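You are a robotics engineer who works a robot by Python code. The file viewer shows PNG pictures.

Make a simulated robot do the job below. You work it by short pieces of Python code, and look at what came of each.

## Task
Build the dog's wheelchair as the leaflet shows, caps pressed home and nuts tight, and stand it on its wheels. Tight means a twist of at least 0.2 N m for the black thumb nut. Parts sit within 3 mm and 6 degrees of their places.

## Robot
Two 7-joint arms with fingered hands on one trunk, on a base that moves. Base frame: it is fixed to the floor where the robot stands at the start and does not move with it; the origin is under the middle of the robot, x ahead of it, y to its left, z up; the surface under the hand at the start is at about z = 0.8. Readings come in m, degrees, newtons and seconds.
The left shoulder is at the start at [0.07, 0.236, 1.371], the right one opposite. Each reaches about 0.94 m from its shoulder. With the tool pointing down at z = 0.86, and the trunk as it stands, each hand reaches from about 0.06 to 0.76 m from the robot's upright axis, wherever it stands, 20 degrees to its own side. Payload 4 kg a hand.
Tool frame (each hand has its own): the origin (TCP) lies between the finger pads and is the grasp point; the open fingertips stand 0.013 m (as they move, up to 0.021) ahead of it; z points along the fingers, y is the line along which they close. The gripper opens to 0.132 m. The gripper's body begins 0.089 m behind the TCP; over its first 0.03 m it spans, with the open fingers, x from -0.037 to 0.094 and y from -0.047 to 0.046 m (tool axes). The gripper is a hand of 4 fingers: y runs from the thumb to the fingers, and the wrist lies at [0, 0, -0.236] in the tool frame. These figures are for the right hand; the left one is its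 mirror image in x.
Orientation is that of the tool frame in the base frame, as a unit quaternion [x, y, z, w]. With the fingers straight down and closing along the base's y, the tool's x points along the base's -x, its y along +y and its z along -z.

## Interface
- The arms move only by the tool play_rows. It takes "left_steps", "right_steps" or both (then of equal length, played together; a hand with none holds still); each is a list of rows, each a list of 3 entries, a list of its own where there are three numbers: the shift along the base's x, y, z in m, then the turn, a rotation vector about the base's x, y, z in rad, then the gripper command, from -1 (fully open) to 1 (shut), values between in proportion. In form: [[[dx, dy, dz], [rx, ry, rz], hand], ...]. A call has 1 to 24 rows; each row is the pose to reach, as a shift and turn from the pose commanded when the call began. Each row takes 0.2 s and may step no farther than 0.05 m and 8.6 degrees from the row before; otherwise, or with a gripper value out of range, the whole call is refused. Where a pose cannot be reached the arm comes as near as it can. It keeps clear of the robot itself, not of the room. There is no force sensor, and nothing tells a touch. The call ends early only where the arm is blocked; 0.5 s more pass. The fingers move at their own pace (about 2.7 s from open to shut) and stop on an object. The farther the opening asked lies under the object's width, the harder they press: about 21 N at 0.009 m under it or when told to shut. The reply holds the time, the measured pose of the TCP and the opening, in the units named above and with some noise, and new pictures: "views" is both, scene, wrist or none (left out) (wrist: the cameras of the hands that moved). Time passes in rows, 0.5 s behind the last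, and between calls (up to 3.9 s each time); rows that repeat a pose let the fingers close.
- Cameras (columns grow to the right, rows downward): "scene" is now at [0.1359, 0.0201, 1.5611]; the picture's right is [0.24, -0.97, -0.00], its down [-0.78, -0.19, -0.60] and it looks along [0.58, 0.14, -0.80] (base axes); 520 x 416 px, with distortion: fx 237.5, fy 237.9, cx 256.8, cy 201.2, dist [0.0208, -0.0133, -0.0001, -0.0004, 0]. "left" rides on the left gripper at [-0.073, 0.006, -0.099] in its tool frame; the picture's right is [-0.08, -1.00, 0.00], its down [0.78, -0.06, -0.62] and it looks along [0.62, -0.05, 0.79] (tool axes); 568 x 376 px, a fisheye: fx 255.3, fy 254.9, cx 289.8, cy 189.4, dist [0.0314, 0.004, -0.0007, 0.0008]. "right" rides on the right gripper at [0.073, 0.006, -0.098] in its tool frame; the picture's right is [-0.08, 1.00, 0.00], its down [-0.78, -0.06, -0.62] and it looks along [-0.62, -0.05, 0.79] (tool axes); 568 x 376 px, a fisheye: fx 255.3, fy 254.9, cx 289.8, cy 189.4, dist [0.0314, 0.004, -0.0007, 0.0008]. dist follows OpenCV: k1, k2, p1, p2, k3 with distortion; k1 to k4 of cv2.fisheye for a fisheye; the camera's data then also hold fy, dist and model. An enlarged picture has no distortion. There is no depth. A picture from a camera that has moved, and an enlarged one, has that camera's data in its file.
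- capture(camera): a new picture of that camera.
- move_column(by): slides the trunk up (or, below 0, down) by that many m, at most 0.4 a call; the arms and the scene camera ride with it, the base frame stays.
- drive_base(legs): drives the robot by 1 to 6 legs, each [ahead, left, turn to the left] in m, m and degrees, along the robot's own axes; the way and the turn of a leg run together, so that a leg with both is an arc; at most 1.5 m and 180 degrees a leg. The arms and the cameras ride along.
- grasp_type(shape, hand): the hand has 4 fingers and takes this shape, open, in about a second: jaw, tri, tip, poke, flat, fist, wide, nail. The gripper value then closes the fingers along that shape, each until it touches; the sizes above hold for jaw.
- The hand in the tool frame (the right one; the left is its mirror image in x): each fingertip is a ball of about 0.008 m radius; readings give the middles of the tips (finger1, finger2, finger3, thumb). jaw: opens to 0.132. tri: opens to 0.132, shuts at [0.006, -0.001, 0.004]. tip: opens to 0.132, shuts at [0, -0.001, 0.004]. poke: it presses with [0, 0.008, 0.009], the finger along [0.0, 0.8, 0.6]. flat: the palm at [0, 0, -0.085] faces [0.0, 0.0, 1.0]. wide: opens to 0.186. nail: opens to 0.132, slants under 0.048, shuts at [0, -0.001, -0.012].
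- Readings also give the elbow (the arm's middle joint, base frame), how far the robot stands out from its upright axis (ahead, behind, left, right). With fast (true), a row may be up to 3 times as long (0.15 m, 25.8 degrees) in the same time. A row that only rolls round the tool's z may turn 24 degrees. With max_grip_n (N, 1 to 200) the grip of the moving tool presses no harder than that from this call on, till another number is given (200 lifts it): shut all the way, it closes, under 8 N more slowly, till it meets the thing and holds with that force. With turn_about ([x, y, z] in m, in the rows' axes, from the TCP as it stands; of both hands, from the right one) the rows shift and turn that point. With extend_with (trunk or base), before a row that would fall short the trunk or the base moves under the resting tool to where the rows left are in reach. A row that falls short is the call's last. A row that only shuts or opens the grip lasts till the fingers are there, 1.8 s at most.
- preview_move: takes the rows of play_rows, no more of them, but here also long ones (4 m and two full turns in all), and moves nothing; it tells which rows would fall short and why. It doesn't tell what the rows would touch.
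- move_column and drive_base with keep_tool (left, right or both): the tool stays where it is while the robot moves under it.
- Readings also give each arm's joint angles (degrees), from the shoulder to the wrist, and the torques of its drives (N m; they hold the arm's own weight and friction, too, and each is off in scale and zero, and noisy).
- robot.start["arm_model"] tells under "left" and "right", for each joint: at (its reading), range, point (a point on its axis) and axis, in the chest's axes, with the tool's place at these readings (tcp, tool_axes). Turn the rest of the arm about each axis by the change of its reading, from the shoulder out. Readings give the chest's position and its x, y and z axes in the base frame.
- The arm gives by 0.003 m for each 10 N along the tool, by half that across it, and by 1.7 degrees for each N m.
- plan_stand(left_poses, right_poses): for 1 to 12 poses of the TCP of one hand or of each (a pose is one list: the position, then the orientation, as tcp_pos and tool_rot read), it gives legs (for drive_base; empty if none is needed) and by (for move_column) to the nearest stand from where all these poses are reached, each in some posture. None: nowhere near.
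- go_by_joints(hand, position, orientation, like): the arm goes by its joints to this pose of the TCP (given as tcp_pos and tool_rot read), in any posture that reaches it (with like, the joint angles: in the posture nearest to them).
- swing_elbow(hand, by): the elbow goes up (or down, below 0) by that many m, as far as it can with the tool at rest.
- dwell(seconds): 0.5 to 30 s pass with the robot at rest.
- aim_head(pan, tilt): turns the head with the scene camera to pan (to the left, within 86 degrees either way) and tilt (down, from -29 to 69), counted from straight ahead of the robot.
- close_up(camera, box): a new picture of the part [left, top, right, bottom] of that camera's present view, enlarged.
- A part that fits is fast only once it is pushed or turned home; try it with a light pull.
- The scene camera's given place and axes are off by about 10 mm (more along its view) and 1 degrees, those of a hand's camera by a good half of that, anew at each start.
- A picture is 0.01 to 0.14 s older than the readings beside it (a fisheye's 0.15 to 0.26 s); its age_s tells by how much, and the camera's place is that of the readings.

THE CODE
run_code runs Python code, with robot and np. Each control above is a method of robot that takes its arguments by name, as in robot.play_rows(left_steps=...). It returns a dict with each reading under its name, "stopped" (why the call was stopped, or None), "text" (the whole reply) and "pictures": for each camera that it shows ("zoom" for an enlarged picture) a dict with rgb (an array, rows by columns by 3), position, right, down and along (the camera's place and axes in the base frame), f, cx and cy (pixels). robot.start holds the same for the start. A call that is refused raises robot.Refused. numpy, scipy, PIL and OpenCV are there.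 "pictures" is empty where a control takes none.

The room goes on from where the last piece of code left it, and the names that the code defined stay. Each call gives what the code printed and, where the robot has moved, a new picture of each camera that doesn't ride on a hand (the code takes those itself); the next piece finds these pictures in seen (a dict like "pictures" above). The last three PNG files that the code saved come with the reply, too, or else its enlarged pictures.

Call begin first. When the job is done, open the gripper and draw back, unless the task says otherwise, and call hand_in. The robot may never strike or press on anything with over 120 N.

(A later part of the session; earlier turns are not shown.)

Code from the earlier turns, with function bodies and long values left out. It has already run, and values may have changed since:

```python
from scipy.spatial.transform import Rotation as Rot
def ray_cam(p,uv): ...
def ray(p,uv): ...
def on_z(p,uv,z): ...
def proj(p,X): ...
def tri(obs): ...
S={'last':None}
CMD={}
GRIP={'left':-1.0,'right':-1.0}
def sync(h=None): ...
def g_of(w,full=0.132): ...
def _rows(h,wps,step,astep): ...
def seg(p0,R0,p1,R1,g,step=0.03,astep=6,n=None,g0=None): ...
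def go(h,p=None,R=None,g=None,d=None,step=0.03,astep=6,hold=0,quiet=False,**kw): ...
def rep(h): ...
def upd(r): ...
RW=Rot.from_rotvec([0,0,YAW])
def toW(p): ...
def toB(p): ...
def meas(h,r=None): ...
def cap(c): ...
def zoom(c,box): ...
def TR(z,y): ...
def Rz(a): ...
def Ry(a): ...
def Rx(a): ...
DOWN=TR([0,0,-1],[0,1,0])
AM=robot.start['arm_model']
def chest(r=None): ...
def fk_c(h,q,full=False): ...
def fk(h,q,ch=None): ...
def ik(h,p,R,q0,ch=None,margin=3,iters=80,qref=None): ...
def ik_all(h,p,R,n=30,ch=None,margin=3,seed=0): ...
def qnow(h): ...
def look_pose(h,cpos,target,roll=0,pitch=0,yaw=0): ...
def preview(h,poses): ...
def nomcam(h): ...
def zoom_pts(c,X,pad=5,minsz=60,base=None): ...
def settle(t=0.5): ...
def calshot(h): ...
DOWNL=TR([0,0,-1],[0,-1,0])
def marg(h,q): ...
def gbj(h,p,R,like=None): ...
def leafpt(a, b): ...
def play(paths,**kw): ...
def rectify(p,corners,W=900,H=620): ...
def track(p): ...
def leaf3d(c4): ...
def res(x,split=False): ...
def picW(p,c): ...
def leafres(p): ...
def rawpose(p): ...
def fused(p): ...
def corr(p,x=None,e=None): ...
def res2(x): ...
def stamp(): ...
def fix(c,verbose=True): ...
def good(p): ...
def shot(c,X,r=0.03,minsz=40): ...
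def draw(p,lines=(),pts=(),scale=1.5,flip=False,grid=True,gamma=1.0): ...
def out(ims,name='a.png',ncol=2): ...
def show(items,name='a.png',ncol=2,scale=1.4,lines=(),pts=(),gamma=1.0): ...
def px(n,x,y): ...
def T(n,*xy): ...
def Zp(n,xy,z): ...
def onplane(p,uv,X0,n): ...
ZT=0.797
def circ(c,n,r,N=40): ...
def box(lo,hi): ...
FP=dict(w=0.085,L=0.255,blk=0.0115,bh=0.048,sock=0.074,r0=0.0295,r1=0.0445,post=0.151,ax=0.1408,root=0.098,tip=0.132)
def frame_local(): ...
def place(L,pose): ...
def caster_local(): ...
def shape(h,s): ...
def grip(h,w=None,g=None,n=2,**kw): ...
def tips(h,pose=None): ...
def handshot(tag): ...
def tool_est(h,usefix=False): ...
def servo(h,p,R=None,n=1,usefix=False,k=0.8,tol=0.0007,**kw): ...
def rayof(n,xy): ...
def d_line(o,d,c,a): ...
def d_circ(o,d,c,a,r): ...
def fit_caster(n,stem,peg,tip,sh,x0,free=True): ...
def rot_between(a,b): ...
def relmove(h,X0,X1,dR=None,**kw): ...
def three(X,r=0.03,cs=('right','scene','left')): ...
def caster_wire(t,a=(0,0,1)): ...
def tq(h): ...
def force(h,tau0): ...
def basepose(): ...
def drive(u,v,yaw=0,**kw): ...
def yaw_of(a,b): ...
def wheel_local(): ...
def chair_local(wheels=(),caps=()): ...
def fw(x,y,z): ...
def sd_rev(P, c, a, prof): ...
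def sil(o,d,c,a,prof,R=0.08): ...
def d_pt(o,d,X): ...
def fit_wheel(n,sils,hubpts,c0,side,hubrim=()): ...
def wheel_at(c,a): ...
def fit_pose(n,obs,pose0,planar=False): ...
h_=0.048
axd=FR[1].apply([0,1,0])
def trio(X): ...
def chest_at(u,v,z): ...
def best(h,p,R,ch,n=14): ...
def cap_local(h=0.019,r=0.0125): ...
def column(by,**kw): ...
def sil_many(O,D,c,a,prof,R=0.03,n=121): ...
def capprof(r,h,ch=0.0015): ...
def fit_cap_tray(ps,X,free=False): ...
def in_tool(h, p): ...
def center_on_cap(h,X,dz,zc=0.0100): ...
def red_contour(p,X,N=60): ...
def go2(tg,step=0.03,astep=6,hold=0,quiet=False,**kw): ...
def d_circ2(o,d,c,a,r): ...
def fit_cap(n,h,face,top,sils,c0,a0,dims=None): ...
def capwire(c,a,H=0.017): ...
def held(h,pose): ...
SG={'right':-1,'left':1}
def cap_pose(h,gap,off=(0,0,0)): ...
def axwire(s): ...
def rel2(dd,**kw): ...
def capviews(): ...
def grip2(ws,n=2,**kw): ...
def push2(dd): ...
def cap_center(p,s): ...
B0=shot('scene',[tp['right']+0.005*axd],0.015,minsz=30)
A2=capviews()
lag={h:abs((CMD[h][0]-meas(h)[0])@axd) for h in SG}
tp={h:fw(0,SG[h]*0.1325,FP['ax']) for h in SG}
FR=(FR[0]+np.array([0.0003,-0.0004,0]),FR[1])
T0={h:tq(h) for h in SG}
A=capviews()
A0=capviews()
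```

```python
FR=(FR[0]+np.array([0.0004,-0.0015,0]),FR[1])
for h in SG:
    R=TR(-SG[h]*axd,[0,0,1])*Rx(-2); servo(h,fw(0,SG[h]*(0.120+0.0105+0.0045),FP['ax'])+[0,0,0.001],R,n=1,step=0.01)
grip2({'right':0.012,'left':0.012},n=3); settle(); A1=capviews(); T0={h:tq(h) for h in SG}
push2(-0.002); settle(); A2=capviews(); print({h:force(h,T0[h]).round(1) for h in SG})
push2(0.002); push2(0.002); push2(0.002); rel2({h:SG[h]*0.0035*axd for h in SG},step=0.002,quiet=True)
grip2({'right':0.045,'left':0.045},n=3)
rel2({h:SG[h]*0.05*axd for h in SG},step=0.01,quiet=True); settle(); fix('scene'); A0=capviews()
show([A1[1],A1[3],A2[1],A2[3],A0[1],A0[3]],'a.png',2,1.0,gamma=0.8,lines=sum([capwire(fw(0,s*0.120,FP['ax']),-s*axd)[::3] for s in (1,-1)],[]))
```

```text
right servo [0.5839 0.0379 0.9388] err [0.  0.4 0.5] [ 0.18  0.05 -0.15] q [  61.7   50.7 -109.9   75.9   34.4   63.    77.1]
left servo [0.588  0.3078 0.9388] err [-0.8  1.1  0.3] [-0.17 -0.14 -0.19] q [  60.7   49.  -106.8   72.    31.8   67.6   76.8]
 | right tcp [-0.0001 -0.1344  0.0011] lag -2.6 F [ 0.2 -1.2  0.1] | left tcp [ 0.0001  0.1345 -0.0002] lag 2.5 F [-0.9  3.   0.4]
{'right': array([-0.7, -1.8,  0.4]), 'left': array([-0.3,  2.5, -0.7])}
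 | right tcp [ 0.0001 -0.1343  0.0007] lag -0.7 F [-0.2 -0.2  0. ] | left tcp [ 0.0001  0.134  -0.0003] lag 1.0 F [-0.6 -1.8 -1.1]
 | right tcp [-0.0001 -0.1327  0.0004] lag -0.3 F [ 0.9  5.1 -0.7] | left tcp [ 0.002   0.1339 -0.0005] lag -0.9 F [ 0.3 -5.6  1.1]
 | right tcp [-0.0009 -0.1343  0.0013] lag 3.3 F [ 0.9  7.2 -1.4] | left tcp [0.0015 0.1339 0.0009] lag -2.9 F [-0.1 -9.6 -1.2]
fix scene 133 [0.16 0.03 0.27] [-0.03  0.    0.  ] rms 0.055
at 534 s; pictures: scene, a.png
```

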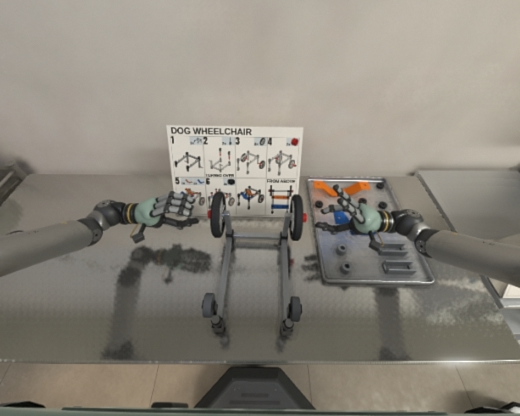

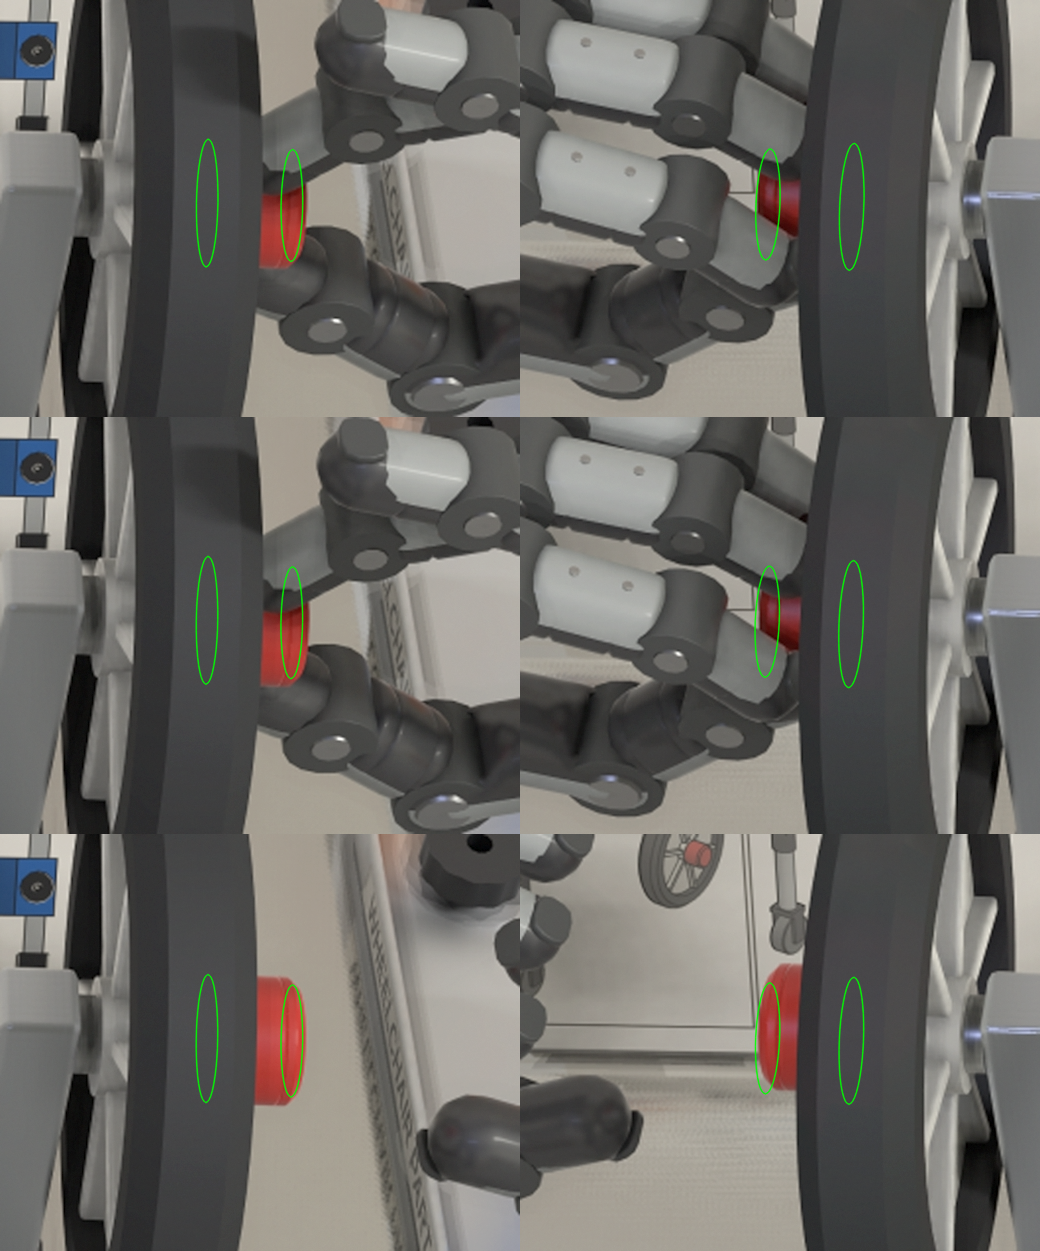

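```python
sv=[shot('right',[fw(-0.07,-0.085,0.02),fw(-0.19,-0.085,0.02)],0.03),shot('left',[fw(-0.07,0.085,0.02),fw(-0.19,0.085,0.02)],0.03)]
go2({h:(CMD[h][0]+[-0.05,SG[h]*0.0,0.15],CMD[h][1]) for h in SG},quiet=True)
shape('right','jaw')
go2({'right':([0.47,-0.06,1.06],DOWN),'left':([0.47,0.41,1.06],DOWNL)}); settle(); fix('scene')
A=[shot('scene',[fw(0,s*0.085,0.1)],0.06) for s in (1,-1)]+[shot('scene',[fw(-0.254,s*0.085,0.1)],0.06) for s in (1,-1)]
A+=[shot('right',[fw(-0.07,-0.085,0.02),fw(-0.19,-0.085,0.02)],0.03),shot('left',[fw(-0.07,0.085,0.02),fw(-0.19,0.085,0.02)],0.03)]
show(A,'a.png',3,1.15,gamma=0.8); show(sv,'b.png',2,1.3,gamma=0.8)
```

```text
right t 540.6 pos [ 0.4703 -0.0594  1.059 ] err mm [ 0.3  0.6 -1. ] rot err [ 0.3 -0.3 -0.3] w 0.1306 q [131.5, 47.8, -120.3, 128.4, -74.7, 21.7, 76.7]
left t 540.6 pos [0.4701 0.4098 1.06  ] err mm [ 0.1 -0.2  0. ] rot err [-0.5  0.1 -0.2] w 0.0452 q [132.6, 48.3, -122.3, 127.5, -73.9, 22.2, 74.1]
fix scene 135 [0.15 0.06 0.24] [-0.03  0.    0.  ] rms 0.056
at 541 s; pictures: scene, a.png, b.png
```

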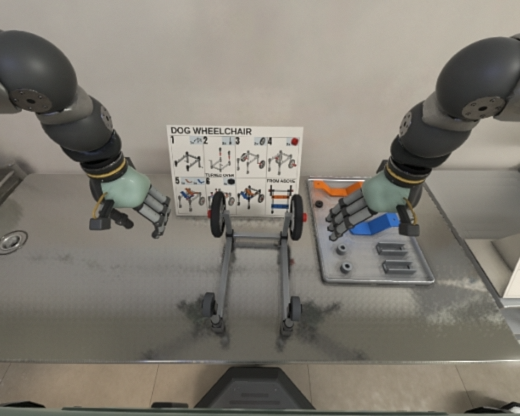

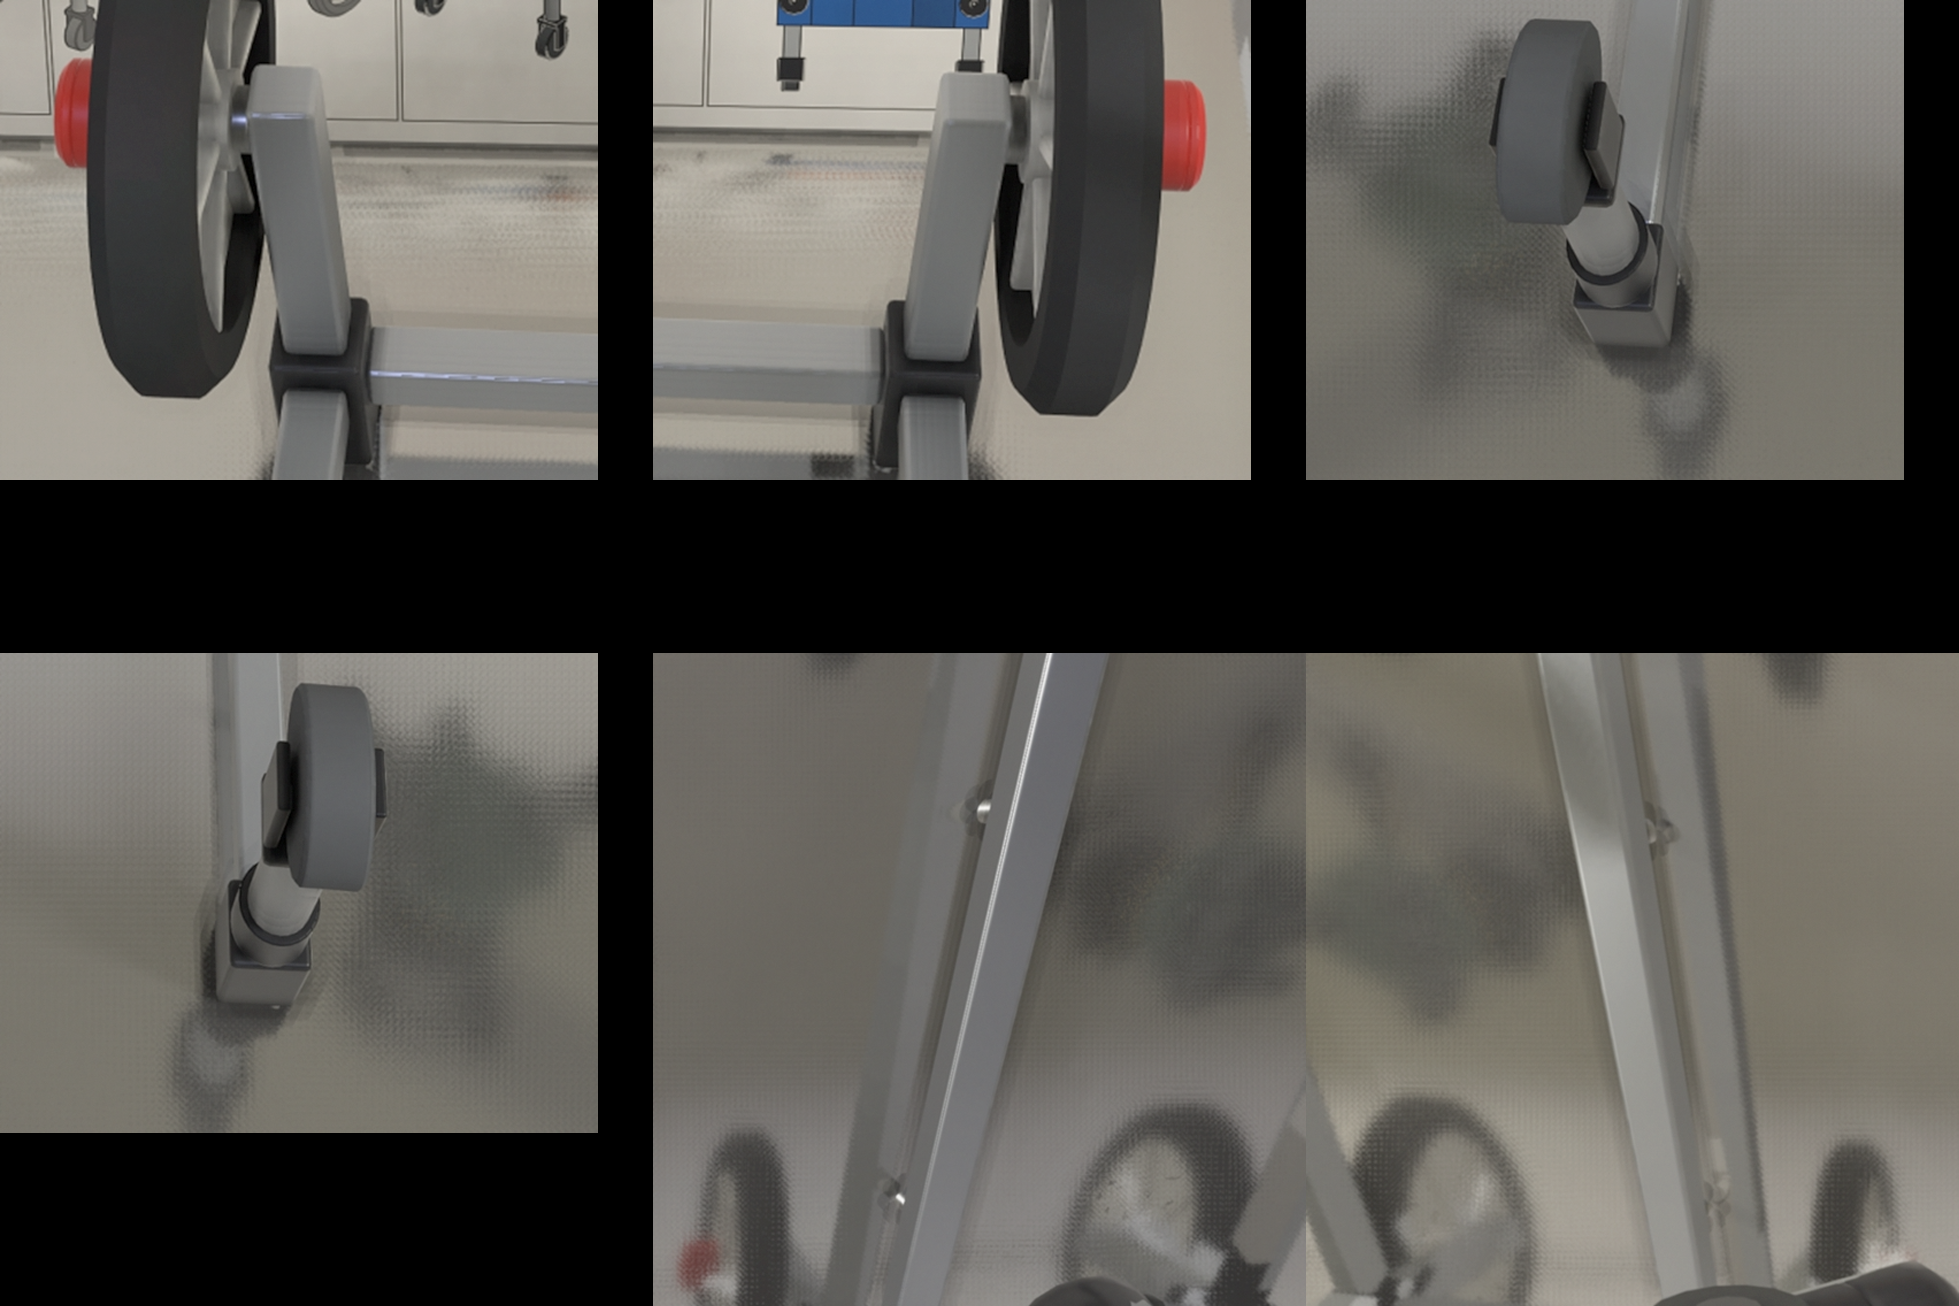

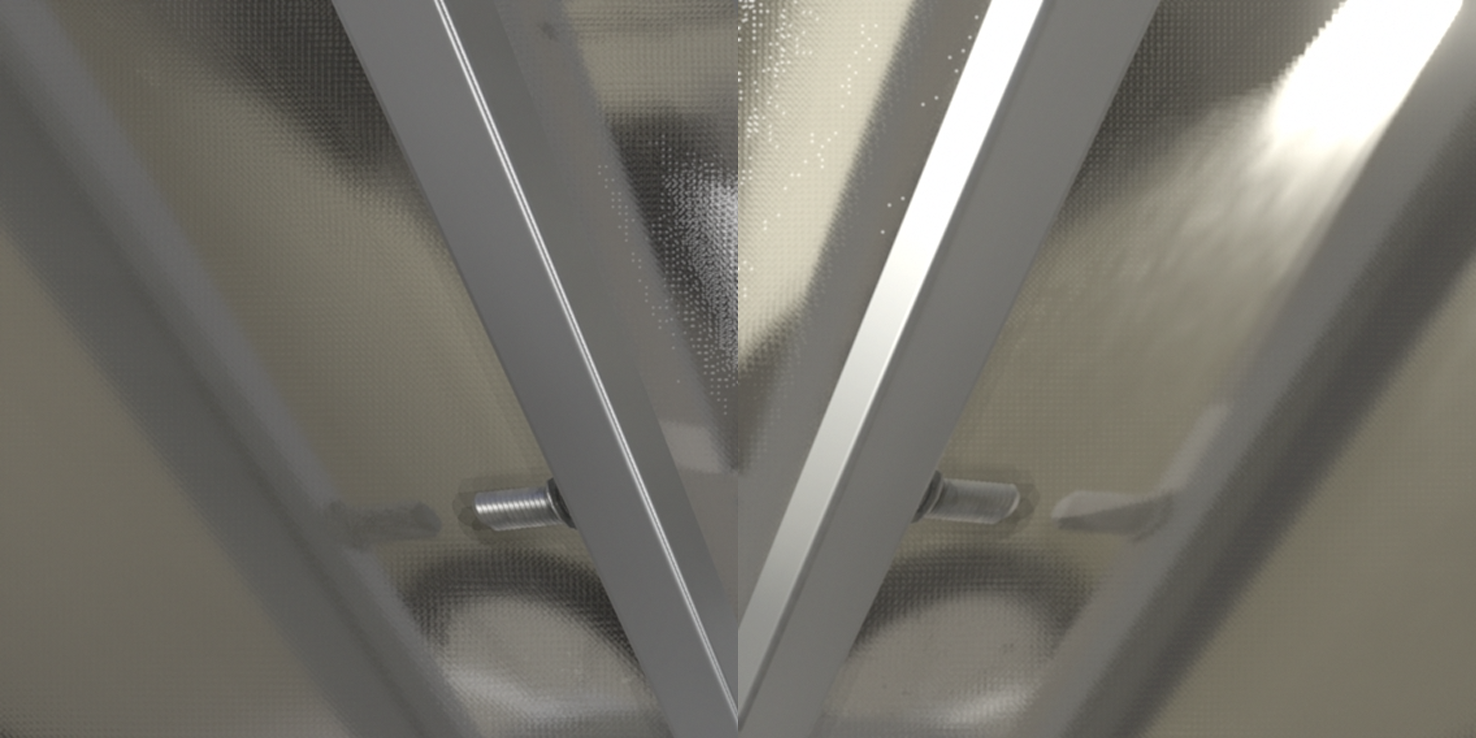

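```python
b=0.0112
obs=[((286,92),(0,0.085,0.151)),((973,98),(0,-0.085,0.151)),((270,366),(-b,0.085+b,h_)),((370,369),(-b,0.085-b,h_)),((368,298),(b,0.085-b,h_)),((885,371),(-b,-0.085+b,h_)),((981,374),(-b,-0.085-b,h_)),((888,301),(b,-0.085+b,h_)),
((1574,306),(-0.254-b,0.085+b,h_)),((1654,308),(-0.254-b,0.085-b,h_)),((1663,226),(-0.254+b,0.085-b,h_)),((231,965),(-0.254-b,-0.085+b,h_)),((311,967),(-0.254-b,-0.085-b,h_)),((229,882),(-0.254+b,-0.085+b,h_)),((1670,345),(-0.254-b,0.085-b,0)),((218,1001),(-0.254-b,-0.085+b,0))]
fit_pose('a',obs,FR); FR=fit_pose('a',obs,FR,True); axd=FR[1].apply([0,1,0])
def loc(X): return FR[1].inv().apply(X-FR[0])
for n,xy,s in (('a',(982,812),-1),('a',(895,1196),-1),('a',(1652,832),1),('b',(482,512),-1),('b',(556,504),-1),('b',(1012,502),1)):
    p,uv=px(n,*xy); print(loc(onplane(p,uv,fw(0,s*0.085,0),axd)))
def support(R):
    pts=[(-0.2655,0,0),(0.0115,0,0),(-0.2655,0,0.074)]+[(-0.254+0.022*np.cos(t),0,0.1855+0.022*np.sin(t)) for t in np.linspace(0,6.28,60)]+[(0.065*np.cos(t),0,0.1408+0.065*np.sin(t)) for t in np.linspace(0,6.28,120)]
    P=R.apply(np.array(pts)); return P[:,2].min(),P[:,0].min(),P[:,0].max()
GX=-0.120
GL={h:(np.array([GX,SG[h]*0.085,0.037+0.0045])+np.array([0,SG[h]*-0.001,0]),(DOWN if h=='right' else DOWNL)*Rx(-3)) for h in SG}
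def pose_stage1(th,clear,ug=None):
    yaw=FR[1].as_euler('ZYX',degrees=True)[0]*max(0,1-th/45)
    R=Rz(yaw)*Ry(-th); g=np.array([GX,0,0.037]); g0=FR[0]+FR[1].apply(g)
    u=g0[0]+(0.555-g0[0])*min(1,th/80); v=g0[1]+(0.170-g0[1])*min(1,th/45)
    z=ZT-support(R)[0]+clear
    o=np.array([u,v,0])-R.apply(g); o[2]=z
    return o,R
def hands(pose,GL): return {h:(pose[0]+pose[1].apply(GL[h][0]),pose[1]*GL[h][1]) for h in SG}
q={h:qnow(h) for h in SG}
for th in (0,15,30,45,60,75,85,93.2):
    po=pose_stage1(th,0.008); H=hands(po,GL); s=support(po[1]); t=''
    for h in SG:
        q[h],e=ik(h,*H[h],q[h]); t+=f" {h} {H[h][0].round(3)} {np.round(q[h])} {e:.4f}"
    print(th,'u range',round(po[0][0]+s[1],3),round(po[0][0]+s[2],3),t)
def preview2(seq):
    a={}
    for h in SG:
        p0,R0=CMD[h]; a[h+'_steps']=[[[float(x) for x in RW.apply(H[h][0]-p0)],[float(x) for x in RW.apply((H[h][1]*R0.inv()).as_rotvec())],float(GRIP[h])] for H in seq]
    return robot.preview_move(**a)['text']
H0=hands(FR,GL)
print(preview2([{h:(H0[h][0]+[0,0,0.2],H0[h][1]) for h in SG},H0]+[hands(pose_stage1(th,0.008),GL) for th in (15,30,45,60,75,85,93.2)]))
```

```text
pose [0.5873 0.1721 0.8004] [-1.58 -0.71 -0.13] res [1.1 1.1 0.4 3.3 0.5 2.  0.7 1.  0.4 0.5 0.3 0.3 0.5 0.5 0.1 0.7]
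pose [0.5876 0.1723 0.797 ] [-1.54  0.    0.  ] res [0.6 0.9 1.4 3.4 0.9 2.1 1.7 0.6 1.1 0.7 1.  1.1 0.8 1.3 0.4 1. ]
[-0.1844 -0.085   0.0067]
[-0.0742 -0.085   0.003 ]
[-0.1849  0.085   0.0032]
[-0.0746 -0.085   0.0077]
[-0.0747 -0.085   0.0219]
[-0.0753  0.085   0.0076]
0 u range 0.312 0.653  right [0.465 0.092 0.846] [ 100.   21. -124.  114.  -55.   -4.   91.] 0.0000 left [0.47  0.26  0.846] [ 101.   21. -126.  114.  -54.   -3.   87.] 0.0000
15 u range 0.294 0.638  right [0.481 0.09  0.883] [ 105.   20. -124.  125.  -58.  -19.  100.] 0.0000 left [0.484 0.258 0.883] [ 105.   21. -125.  124.  -56.  -19.   96.] 0.0000
30 u range 0.288 0.633  right [0.497 0.088 0.914] [ 108.   16. -126.  132.  -64.  -35.  112.] 0.0000 left [0.499 0.256 0.914] [ 108.   16. -126.  132.  -62.  -36.  109.] 0.0000
45 u range 0.295 0.636  right [0.514 0.086 0.937] [ 108.    4. -131.  135.  -78.  -51.  135.] 0.0000 left [0.514 0.254 0.937] [ 108.    4. -130.  135.  -77.  -50.  134.] 0.0000
60 u range 0.316 0.631  right [0.529 0.086 0.952] [ 117.  -20. -144.  136.  -81.  -52.  169.] 0.0316 left [0.529 0.254 0.952] [ 117.  -20. -144.  136.  -81.  -53.  169.] 0.0324
75 u range 0.349 0.619  right [0.545 0.086 0.956] [ 120.  -20. -144.  134.  -81.  -52.  169.] 0.0887 left [0.545 0.254 0.956] [ 120.  -20. -144.  133.  -81.  -53.  169.] 0.0884
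85 u range 0.373 0.603  right [0.551 0.086 0.954] [ 121.  -20. -144.  132.  -81.  -52.  169.] 0.1323 left [0.551 0.254 0.954] [ 121.  -20. -144.  132.  -81.  -53.  169.] 0.1318
93.2 u range 0.38 0.6  right [0.551 0.086 0.969] [ 125.  -20. -144.  132.  -81.  -53.  169.] 0.1621 left [0.551 0.254 0.969] [ 124.  -20. -144.  132.  -81.  -54.  169.] 0.1614
left hand would fall short: row 6, 7, 8, 9 (row 6: the arm would meet the other arm; short by 0.022 m and 14.0 degrees; another posture of the arm reaches the last pose; with extend_with the robot looks for a place from which the rows are in reach)
right hand would fall short: row 6, 7, 8, 9 (row 6: the arm would meet the robot's body; short by 0.007 m and 5.0 degrees; another posture of the arm reaches the last pose; with extend_with the robot looks for a place from which the rows are in reach)
left fingertips at the last pose, as now bent (base frame): [[0.784, 0.337, 0.945], [0.782, 0.336, 0.968], [0.781, 0.337, 0.991], [0.8, 0.396, 0.968]]
right fingertips at the last pose, as now bent (base frame): [[0.764, 0.277, 0.946], [0.764, 0.277, 0.969], [0.761, 0.278, 0.992], [0.73, 0.132, 0.97]]
at 541 s; pictures: scene
```

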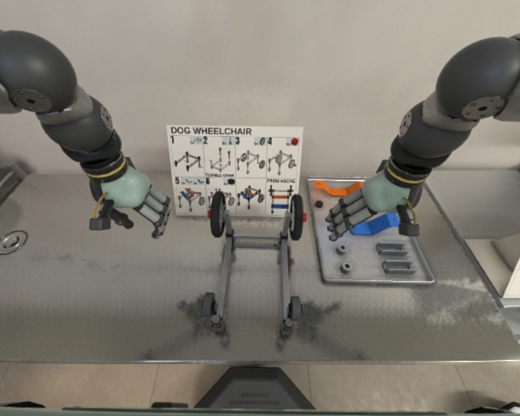

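```python
def ik_opt(h,p,R,q0,ch,steps=6,maxd=4):
    q,e=ik(h,p,R,q0,ch,margin=1,iters=40); rg=np.array(AM[h]['range']); mid=rg.mean(1); half=(rg[:,1]-rg[:,0])/2
    for k in range(steps):
        pos,Rm,P,A_=fk_c(h,q,True); J=np.vstack([np.cross(A_,pos-P).T,A_.T]); nv=np.linalg.svd(J)[2][-1]
        cost=lambda x:np.sum(1/np.maximum(np.minimum(x-rg[:,0],rg[:,1]-x),0.5))
        c=[cost(q+s*nv) for s in (-maxd,0,maxd)]; s=(-maxd,0,maxd)[int(np.argmin(c))]
        if s==0: break
        q,e=ik(h,p,R,q+s*nv,ch,margin=1,iters=10)
    return q,e
ths=(0,10,20,30,40,50,60,70,80,93.2)
for ub in (-0.05,-0.10,-0.15):
  for zc in (1.12,1.2,1.28,1.37):
    ch=chest_at(ub,0.17,zc); q=np.array([90,25,-110,90,-60,0,80.]); ms=[]; 
    for th in ths:
        H=hands(pose_stage1(th,0.008),GL); q,e=ik_opt('right',*H['right'],q,ch); ms.append(int(marg('right',q)) if e<1e-3 else -1)
        if th==0: q0=q
    print(ub,zc,ms,np.round(q0),np.round(q),fk('right',q,ch)[2][3].round(2))
```

```text
-0.05 1.12 [21, 21, 21, 21, 17, 14, 12, 10, -1, -1] [ 116.   20. -119.  103.  -63.   20.   83.] [ 125.   -6. -146.  123.  -83.  -71.  149.] [ 0.32 -0.01  1.3 ]
-0.05 1.2 [22, 22, 22, 22, 20, 17, 13, 3, -1, -1] [ 105.   20. -119.  100.  -62.   11.   80.] [ 128.  -22. -146.  126.  -83.  -52.  171.] [0.29 0.08 1.37]
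-0.05 1.28 [22, 23, 23, 22, 20, 18, 23, 17, 14, 6] [  92.   20. -116.   93.  -62.    2.   75.] [  87.   10. -138.  107.  -49. -109.   96.] [ 0.36 -0.11  1.24]
-0.05 1.37 [24, 24, 25, 24, 33, 31, 18, 7, 8, 10] [  79.   18. -113.   82.  -60.   -6.   66.] [ 25.  23. -87.  85.  74. -17. -59.] [ 0.16 -0.17  1.07]
-0.1 1.12 [21, 22, 21, 22, 21, 21, 19, 15, 23, 20] [ 115.   16. -121.   91.  -62.   24.   76.] [ 106.   20. -127.  118.  -55.  -94.   89.] [ 0.3  -0.16  1.19]
-0.1 1.2 [22, 22, 23, 22, 21, 21, 19, 24, 9, 8] [ 104.   16. -121.   88.  -61.   16.   73.] [ 101.   11. -139.  110.  -45.  -98.   93.] [ 0.31 -0.11  1.24]
-0.1 1.28 [22, 24, 24, 23, 23, 28, 29, 12, 5, 10] [  92.   16. -117.   81.  -61.    7.   68.] [ 38.  27. -91.  95.  73. -31. -62.] [ 0.17 -0.2   1.03]
-0.1 1.37 [24, 24, 25, 27, 38, 39, 41, 29, 22, 19] [  79.   13. -114.   69.  -59.    1.   59.] [ 25.  20. -79.  78.  64. -15. -56.] [ 0.12 -0.16  1.07]
-0.15 1.12 [21, 21, 21, 23, 22, 23, 23, 30, 26, 4] [ 113.   11. -125.   76.  -62.   30.   68.] [ 115.   10. -143.  110.  -34.  -84.   86.] [ 0.24 -0.11  1.25]
-0.15 1.2 [20, 23, 23, 24, 24, 23, 34, 33, 16, 7] [ 101.   11. -121.   73.  -63.   20.   65.] [  66.   27. -114.   96.   77.  -52.  -49.] [ 0.21 -0.2   1.06]
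-0.15 1.28 [22, 24, 25, 26, 25, 37, 38, 40, 27, 14] [  91.   10. -119.   66.  -61.   14.   61.] [ 48.  25. -98.  85.  69. -36. -49.] [ 0.16 -0.19  1.06]
-0.15 1.37 [23, 26, 26, 28, 42, 48, 49, 43, 38, 34] [  77.    6. -113.   50.  -61.    7.   50.] [ 18.  12. -54.  73.  46.  -2. -64.] [ 0.04 -0.11  1.05]
at 541 s; pictures: none, as the robot has not moved
```

```python
for ub in (0.04,-0.02,-0.06,-0.10):
  for zc in (1.37,1.45):
    ch=chest_at(ub,0.17,zc); q=np.array([20,10,-50,70,40,0,-60.]); ms=[]; Q=[]
    for th in ths[::-1]:
        H=hands(pose_stage1(th,0.008),GL); q,e=ik_opt('right',*H['right'],q,ch,steps=10 if th>90 else 2); ms.append(int(marg('right',q)) if e<1e-3 else -1); Q.append(np.round(q).astype(int))
    print(ub,zc,ms[::-1]); print('     ',Q[-1],Q[-4],Q[-6],Q[2],Q[0])
```

```text
0.04 1.37 [-1, -1, -1, 2, 16, 21, 23, 27, 34, 37]
      [  -2  -22   -9   97   83  -75 -171] [ -10  -18  -27  118   81  -62 -158] [  -9   13  -47  122   57  -53 -104] [-12  17 -49 116  49 -25 -91] [-13  15 -46 102  46   8 -84]
0.04 1.45 [20, 27, 36, 33, 32, 33, 36, 39, 36, 31]
      [ -2  -2 -20  93   0 -91 -69] [ -1  21 -48 111  25 -71 -63] [ -5  22 -54 110  47 -47 -80] [-11  17 -48 102  45 -16 -81] [-12   9 -43  84  43  20 -77]
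-0.02 1.37 [12, 18, 24, 30, 28, 28, 30, 34, 38, 36]
      [   8   -4  -21   94   11 -102  -78] [  5  15 -40 113  23 -83 -71] [  7  22 -54 115  48 -61 -82] [ -1  18 -50 109  46 -31 -84] [ -5  13 -46  95  44   5 -80]
-0.02 1.45 [18, 24, 32, 41, 39, 40, 41, 39, 35, 31]
      [  7  -5 -13  82 -17 -89 -57] [  5  19 -41 103   3 -71 -49] [  5  23 -55 104  38 -51 -68] [ -2  17 -50  95  43 -20 -75] [ -3   8 -44  77  44  16 -73]
-0.06 1.37 [14, 19, 25, 33, 33, 33, 36, 39, 39, 35]
      [  14   -6  -17   86    7 -100  -78] [  8  11 -31 107  -2 -82 -55] [ 13  24 -53 110  34 -63 -67] [  6  20 -52 104  45 -34 -77] [  1  12 -46  89  44   3 -77]
-0.06 1.45 [19, 24, 31, 39, 44, 45, 42, 39, 34, 29]
      [ 17  -4 -11  70 -36 -86 -40] [ 11  17 -38  97  -7 -69 -41] [ 11  22 -54  98  30 -52 -60] [  4  16 -51  90  40 -22 -71] [  2   6 -42  71  42  16 -71]
-0.1 1.37 [14, 17, 23, 31, 40, 39, 41, 42, 38, 34]
      [ 20  -8 -11  77  -6 -98 -69] [ 14   9 -27 100 -17 -80 -45] [ 18  23 -50 104  21 -63 -56] [ 12  19 -53  98  41 -35 -71] [  7  11 -47  83  43   2 -74]
-0.1 1.45 [20, 25, 31, 38, 43, 44, 42, 38, 33, 27]
      [ 27  -2 -13  57 -44 -80 -32] [ 17  15 -38  89 -15 -67 -35] [ 16  21 -53  93  22 -51 -54] [ 10  15 -52  84  38 -23 -66] [  8   4 -43  64  41  16 -68]
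at 541 s; pictures: none, as the robot has not moved
```

```python
import inspect
print(S['last']['trunk travel left (down, up)'], chest()[0])
drive(-0.04,0.170)
column(0.185)
for h in SG: print(h, meas(h)[0], qnow(h).round(0))
print(AM['right']['range'])
```

```text
[-0.749, 0.191] [0.0481 0.1708 1.2696]
drive None (array([-0.0362,  0.1716]), -0.20000000000000107)
column None [-0.036   0.1735  1.4535] [-0.934, 0.006]
right [ 0.385  -0.0582  1.2461] [ 132.   48. -120.  128.  -75.   22.   76.]
left [0.3878 0.4129 1.2443] [ 133.   48. -122.  128.  -74.   22.   74.]
[[-66.0, 170.0], [-23.0, 147.0], [-147.0, 147.0], [2.0, 144.0], [-84.0, 84.0], [-115.0, 115.0], [-172.0, 172.0]]
at 547 s; pictures: scene
```

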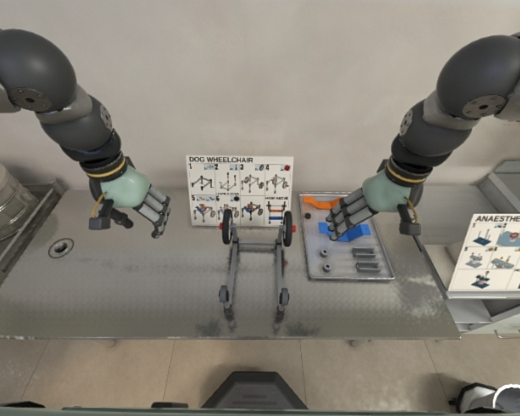

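```python
ch=chest()
QS={}
for h in SG:
    H0=hands(FR,GL)[h]
    q,e=ik(h,H0[0],H0[1],[12,-5,-12,76,-25,-88,-48],ch)
    for k in range(5): q,e=ik_opt(h,H0[0],H0[1],q,ch)
    print(h,'grasp',q.round(0),round(e,5),marg(h,q) )
    qa=q.copy()
    for dz in (0.05,0.1,0.15,0.2,0.25,0.3):
        qa,e=ik_opt(h,H0[0]+[0,0,dz],H0[1],qa,ch); print('  up',dz,qa.round(0),round(e,5),np.round(marg(h,qa),0)); QS[h,dz]=qa.copy()
    for th in (0,15,30,45,60,75,93.2):
        H=hands(pose_stage1(th,0.008),GL)[h]
        q,e=ik_opt(h,H[0],H[1],q,ch); pos,Rm,P,A=fk_c(h,q,True)
        print('  th',th,H[0].round(3),q.round(0),round(e,5),np.round(marg(h,q),0),'elbow',(ch[0]+ch[1].apply(P[3])).round(2))
```

```text
right grasp [ 14.  -3. -12.  73. -38. -85. -39.] 0.0 20.170708095437643
  up 0.05 [ 10.  -7.  -9.  84. -24. -95. -54.] 0.0 16.0
  up 0.1 [  10.   -7.  -13.   92.   -6. -103.  -68.] 0.0 12.0
  up 0.15 [  13.   -5.  -18.   98.    7. -110.  -76.] 0.0 5.0
  up 0.2 [  12.   -9.  -12.  103.   -8. -114.  -67.] 0.01845 1.0
  up 0.25 [  12.   -9.  -12.  108.   -8. -114.  -67.] 0.05117 1.0
  up 0.3 [  14.  -10.  -12.  112.   -8. -114.  -67.] 0.08544 1.0
  th 0 [0.465 0.092 0.846] [ 13.  -4. -10.  74. -38. -87. -39.] 0.0 19.0 elbow [ 0.14 -0.04  1.12]
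  th 15 [0.481 0.09  0.883] [ 10.   7. -23.  89. -36. -78. -30.] 0.0 30.0 elbow [ 0.12 -0.09  1.12]
  th 30 [0.497 0.088 0.914] [ 22.  28. -53.  99. -28. -66.  -6.] 0.0 45.0 elbow [ 0.17 -0.2   1.16]
  th 45 [0.514 0.086 0.937] [ 34.  35. -83. 102.  14. -62. -18.] 0.0 42.0 elbow [ 0.2  -0.24  1.21]
  th 60 [0.529 0.086 0.952] [ 31.  31. -91.  96.  51. -50. -44.] 0.0 33.0 elbow [ 0.19 -0.21  1.18]
  th 75 [0.545 0.086 0.956] [ 20.  24. -80.  85.  59. -27. -55.] 0.0 25.0 elbow [ 0.15 -0.18  1.15]
  th 93.2 [0.551 0.086 0.969] [ 11.  14. -67.  68.  62.   4. -57.] 0.0 22.0 elbow [ 0.11 -0.12  1.12]
left grasp [ 14.  -3. -11.  72. -34. -85. -47.] 0.0 19.692956354104975
  up 0.05 [ 11.  -7. -10.  83. -19. -95. -62.] 0.0 16.0
  up 0.1 [  11.   -6.  -15.   91.   -1. -103.  -76.] 0.0 12.0
  up 0.15 [  13.   -5.  -17.   97.    6. -110.  -79.] 0.0 5.0
  up 0.2 [  13.  -10.  -11.  102.   -9. -114.  -71.] 0.01807 1.0
  up 0.25 [  13.  -10.  -11.  107.   -8. -114.  -71.] 0.05086 1.0
  up 0.3 [  15.  -10.  -12.  111.   -8. -114.  -71.] 0.08529 1.0
  th 0 [0.47  0.26  0.846] [ 14.  -4. -10.  74. -34. -87. -47.] 0.0 19.0 elbow [0.14 0.38 1.12]
  th 15 [0.484 0.258 0.883] [ 10.   7. -22.  88. -38. -78. -31.] 0.0 30.0 elbow [0.12 0.44 1.12]
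  th 30 [0.499 0.256 0.914] [ 22.  27. -53.  98. -28. -66.  -8.] 0.0 46.0 elbow [0.16 0.54 1.16]
  th 45 [0.514 0.254 0.937] [ 36.  34. -85. 102.  13. -63. -17.] 2e-05 42.0 elbow [0.21 0.58 1.21]
  th 60 [0.529 0.254 0.952] [ 34.  30. -94.  96.  51. -52. -42.] 0.0 33.0 elbow [0.2  0.56 1.19]
  th 75 [0.545 0.254 0.956] [ 22.  24. -84.  84.  61. -29. -53.] 0.0 23.0 elbow [0.16 0.52 1.15]
  th 93.2 [0.551 0.254 0.969] [ 13.  13. -71.  67.  64.   2. -55.] 0.0 20.0 elbow [0.11 0.46 1.12]
at 547 s; pictures: none, as the robot has not moved
```

```python
TG={}
for h in SG:
    p=np.array([0.44,0.17+SG[h]*0.24,1.17]); R=Ry(-60)*(DOWN if h=='right' else DOWNL)
    q,e=ik(h,p,R,[0,5,-10,115,-10,-60,-60],ch)
    for k in range(4): q,e=ik_opt(h,p,R,q,ch)
    print(h,q.round(0),e,marg(h,q)); TG[h]=(p,R,q)
    # joint-space line
    q0=qnow(h)
    print(np.array([ch[0]+fk_c(h,q0+(q-q0)*t,True)[0] for t in np.linspace(0,1,7)]).round(2).tolist())
```

```text
right [  83.   57. -146.  143.   83.  -64.  -52.] 0.014485558735557872 1.0
[[0.38, -0.06, 1.25], [0.4, 0.04, 1.2], [0.42, 0.13, 1.2], [0.44, 0.16, 1.23], [0.47, 0.13, 1.25], [0.49, 0.04, 1.23], [0.45, -0.07, 1.16]]
left [  71.   59. -132.  143.   83.  -65.  -60.] 0.013863619295838785 1.0
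[[0.38, 0.41, 1.25], [0.41, 0.3, 1.2], [0.42, 0.21, 1.2], [0.44, 0.17, 1.24], [0.48, 0.2, 1.26], [0.49, 0.3, 1.24], [0.45, 0.41, 1.16]]
at 547 s; pictures: none, as the robot has not moved
```

```python
for q in ([13,10,-15,110,5,-80,-75],[20,15,-10,110,0,-90,-70],[25,20,-10,105,0,-95,-65],[30,20,-20,105,0,-100,-65],[35,25,-25,105,0,-100,-60]):
    pos,Rm,P,A=fk_c('right',np.array(q,float),True)
    print(q,(ch[0]+pos).round(2),'z',Rm[:,2].round(2),'y',Rm[:,1].round(2))
    q=np.array(q,float); q0=qnow('right')
    print('   ',np.array([ch[0]+fk_c('right',q0+(q-q0)*t,True)[0] for t in np.linspace(0,1,7)]).round(2).tolist())
```

```text
[13, 10, -15, 110, 5, -80, -75] [ 0.61 -0.03  1.1 ] z [ 0.67 -0.04 -0.74] y [ 0.05  1.   -0.  ]
    [[0.38, -0.06, 1.25], [0.43, 0.1, 1.23], [0.46, 0.26, 1.28], [0.5, 0.33, 1.37], [0.59, 0.28, 1.41], [0.66, 0.14, 1.31], [0.61, -0.03, 1.1]]
[20, 15, -10, 110, 0, -90, -70] [ 0.62 -0.11  1.16] z [ 0.63 -0.19 -0.75] y [ 0.19  0.98 -0.08]
    [[0.38, -0.06, 1.25], [0.45, 0.1, 1.25], [0.49, 0.24, 1.31], [0.54, 0.29, 1.41], [0.63, 0.22, 1.45], [0.68, 0.06, 1.36], [0.62, -0.11, 1.16]]
[25, 20, -10, 105, 0, -95, -65] [ 0.63 -0.17  1.17] z [ 0.55 -0.31 -0.77] y [ 0.34  0.93 -0.13]
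    [[0.38, -0.06, 1.25], [0.46, 0.09, 1.26], [0.52, 0.22, 1.33], [0.58, 0.25, 1.43], [0.67, 0.16, 1.46], [0.71, -0.01, 1.36], [0.63, -0.17, 1.17]]
[30, 20, -20, 105, 0, -100, -65] [ 0.63 -0.11  1.18] z [ 0.55 -0.31 -0.78] y [ 0.23  0.95 -0.22]
    [[0.38, -0.06, 1.25], [0.47, 0.08, 1.25], [0.52, 0.21, 1.32], [0.59, 0.25, 1.4], [0.66, 0.18, 1.43], [0.7, 0.03, 1.35], [0.63, -0.11, 1.18]]
[35, 25, -25, 105, 0, -100, -60] [ 0.64 -0.13  1.22] z [ 0.59 -0.39 -0.71] y [ 0.29  0.92 -0.26]
    [[0.38, -0.06, 1.25], [0.47, 0.08, 1.26], [0.53, 0.19, 1.32], [0.6, 0.23, 1.4], [0.67, 0.15, 1.44], [0.7, 0.01, 1.37], [0.64, -0.13, 1.22]]
at 547 s; pictures: none, as the robot has not moved
```

```python
qs=np.array([20,18,-10,110,0,-90,-68],float)
for h in ('right','left'):
    pos,Rm,P,A=fk_c(h,qs,True)
    p=ch[0]+ch[1].apply(pos); R=ch[1]*Rot.from_matrix(Rm)
    try:
        gbj(h,p,R,like=qs); print(h,qnow(h).round(0),chest()[0])
    except robot.Refused as e: print('refused',h,e)
```

```text
right t 552.9 pos [ 0.6195 -0.1319  1.1596] err mm [ 0.1  0.  -0.5] rot err [-0. -0. -0.] w 0.1306 q [19.4, 17.6, -8.5, 111.1, -4.2, -90.4, -65.3]
right [ 19.  18.  -8. 111.  -4. -90. -65.] [-0.0358  0.1734  1.454 ]
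left t 558.9 pos [0.6173 0.4823 1.1607] err mm [-0.6  0.6  0.6] rot err [-0.  -0.2 -0.3] w 0.0452 q [19.3, 17.6, -8.4, 111.2, -4.0, -90.2, -65.6]
left [ 19.  18.  -8. 111.  -4. -90. -66.] [-0.0356  0.1729  1.4538]
at 559 s; pictures: scene
```

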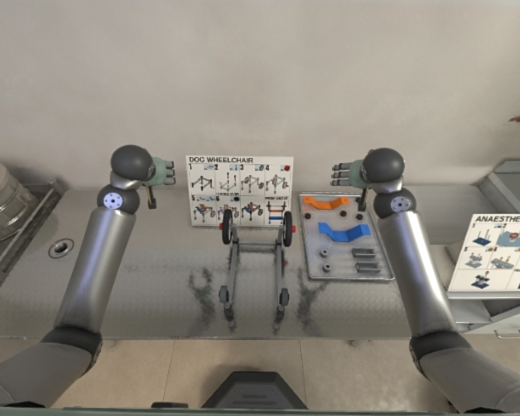

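```python
H0=hands(FR,GL)
for h in SG: GRIP[h]=g_of(0.036)
tg={h:(H0[h][0]+[0,SG[h]*0.10,0.10],H0[h][1]) for h in SG}
print(preview2([tg]))
```

```text
every row is in reach
left fingertips at the last pose, as now bent (base frame): [[0.705, 0.468, 0.935], [0.727, 0.46, 0.935], [0.75, 0.455, 0.935], [0.745, 0.521, 0.934]]
right fingertips at the last pose, as now bent (base frame): [[0.635, 0.214, 0.937], [0.657, 0.207, 0.936], [0.679, 0.2, 0.937], [0.615, 0.064, 0.932]]
at 559 s; pictures: scene
```

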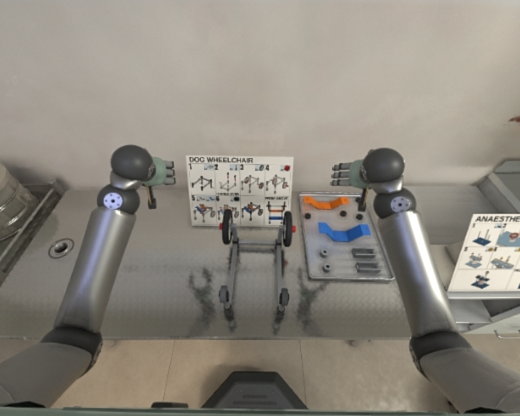

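```python
grip2({'right':0.036,'left':0.036},n=2)
tg1={h:(H0[h][0]+[0.03,SG[h]*0.15,0.14],Ry(-12)*H0[h][1]) for h in SG}
r=go2(tg1,step=0.025,astep=4)
if not r.get('bad'): r=go2(tg,step=0.02,astep=3)
settle(); print(chest()[0])
pics=[cap('scene'),cap('right'),cap('left')]
show(pics,'a.png',2,1.6)
```

```text
right t 564.3 pos [ 0.4939 -0.0589  0.9788] err mm [-1.5 -0.4  0.3] rot err [0.2 0.1 0.1] w 0.0366 q [6.0, -5.3, 7.2, 105.4, -8.4, -99.1, -87.8]
left t 564.3 pos [0.5002 0.4095 0.979 ] err mm [0.3 0.  0.5] rot err [-0.3 -0.2 -0.2] w 0.0355 q [7.5, -5.9, 8.9, 103.9, -12.2, -99.1, -89.2]
right t 565.6 pos [ 0.4655 -0.0086  0.9391] err mm [ 0.1 -0.2  0.6] rot err [-0.1 -0.   0.1] w 0.0366 q [7.6, -4.7, -0.5, 97.1, -7.0, -104.5, -80.5]
left t 565.6 pos [0.47   0.3595 0.9395] err mm [0.1 0.  1. ] rot err [-0.   0.1 -0.2] w 0.0355 q [8.8, -5.5, 1.4, 95.6, -10.6, -104.6, -82.1]
[-0.0357  0.1732  1.4534]
at 566 s; pictures: scene, a.png
```

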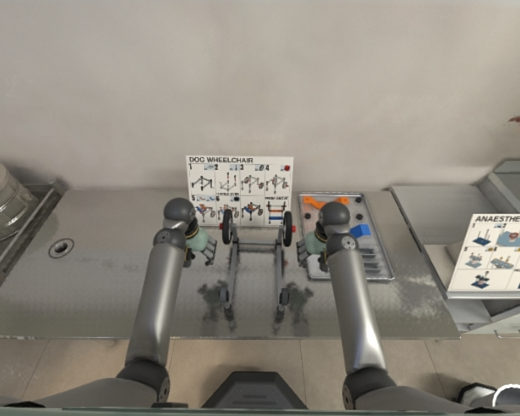

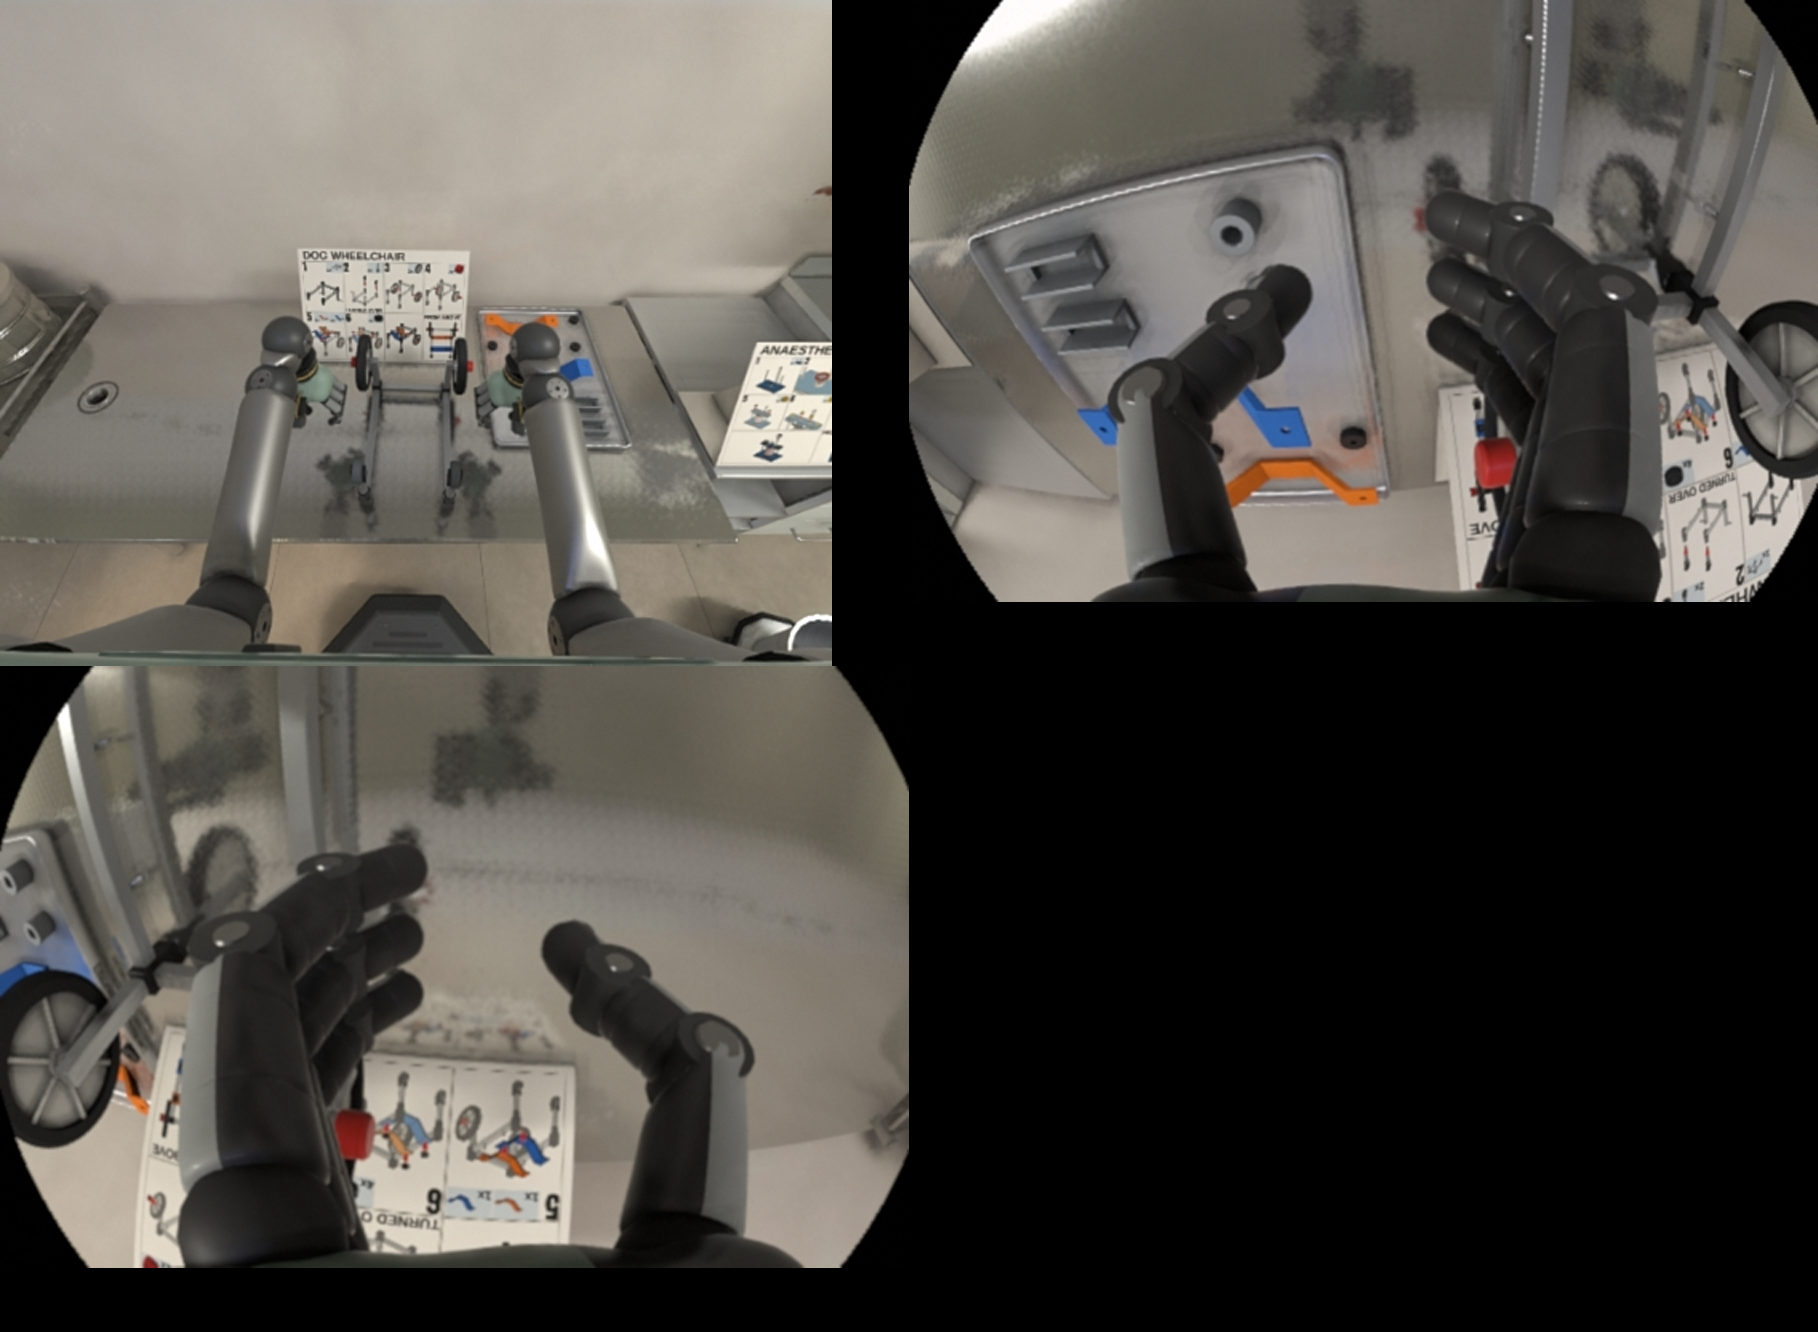

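```python
fix('scene')
L=place(chair_local(wheels=(1,-1),caps=(1,-1)),FR)
pics=[shot('scene',[FR[0]+FR[1].apply(x) for x in ([-0.26,0.1,0],[-0.26,-0.1,0.2],[0.05,0.13,0.2],[0.05,-0.13,0])],0.02)]
for h in SG:
    pics.append(shot(h,[FR[0]+FR[1].apply([x,SG[h]*0.085,0.037]) for x in (-0.21,-0.14)],0.03))
show(pics,'a.png',2,1.6,lines=L)
```

```text
fix scene 136 [0.52 0.1  0.32] [-0.04 -0.01 -0.  ] rms 0.046
at 566 s; pictures: a.png
```

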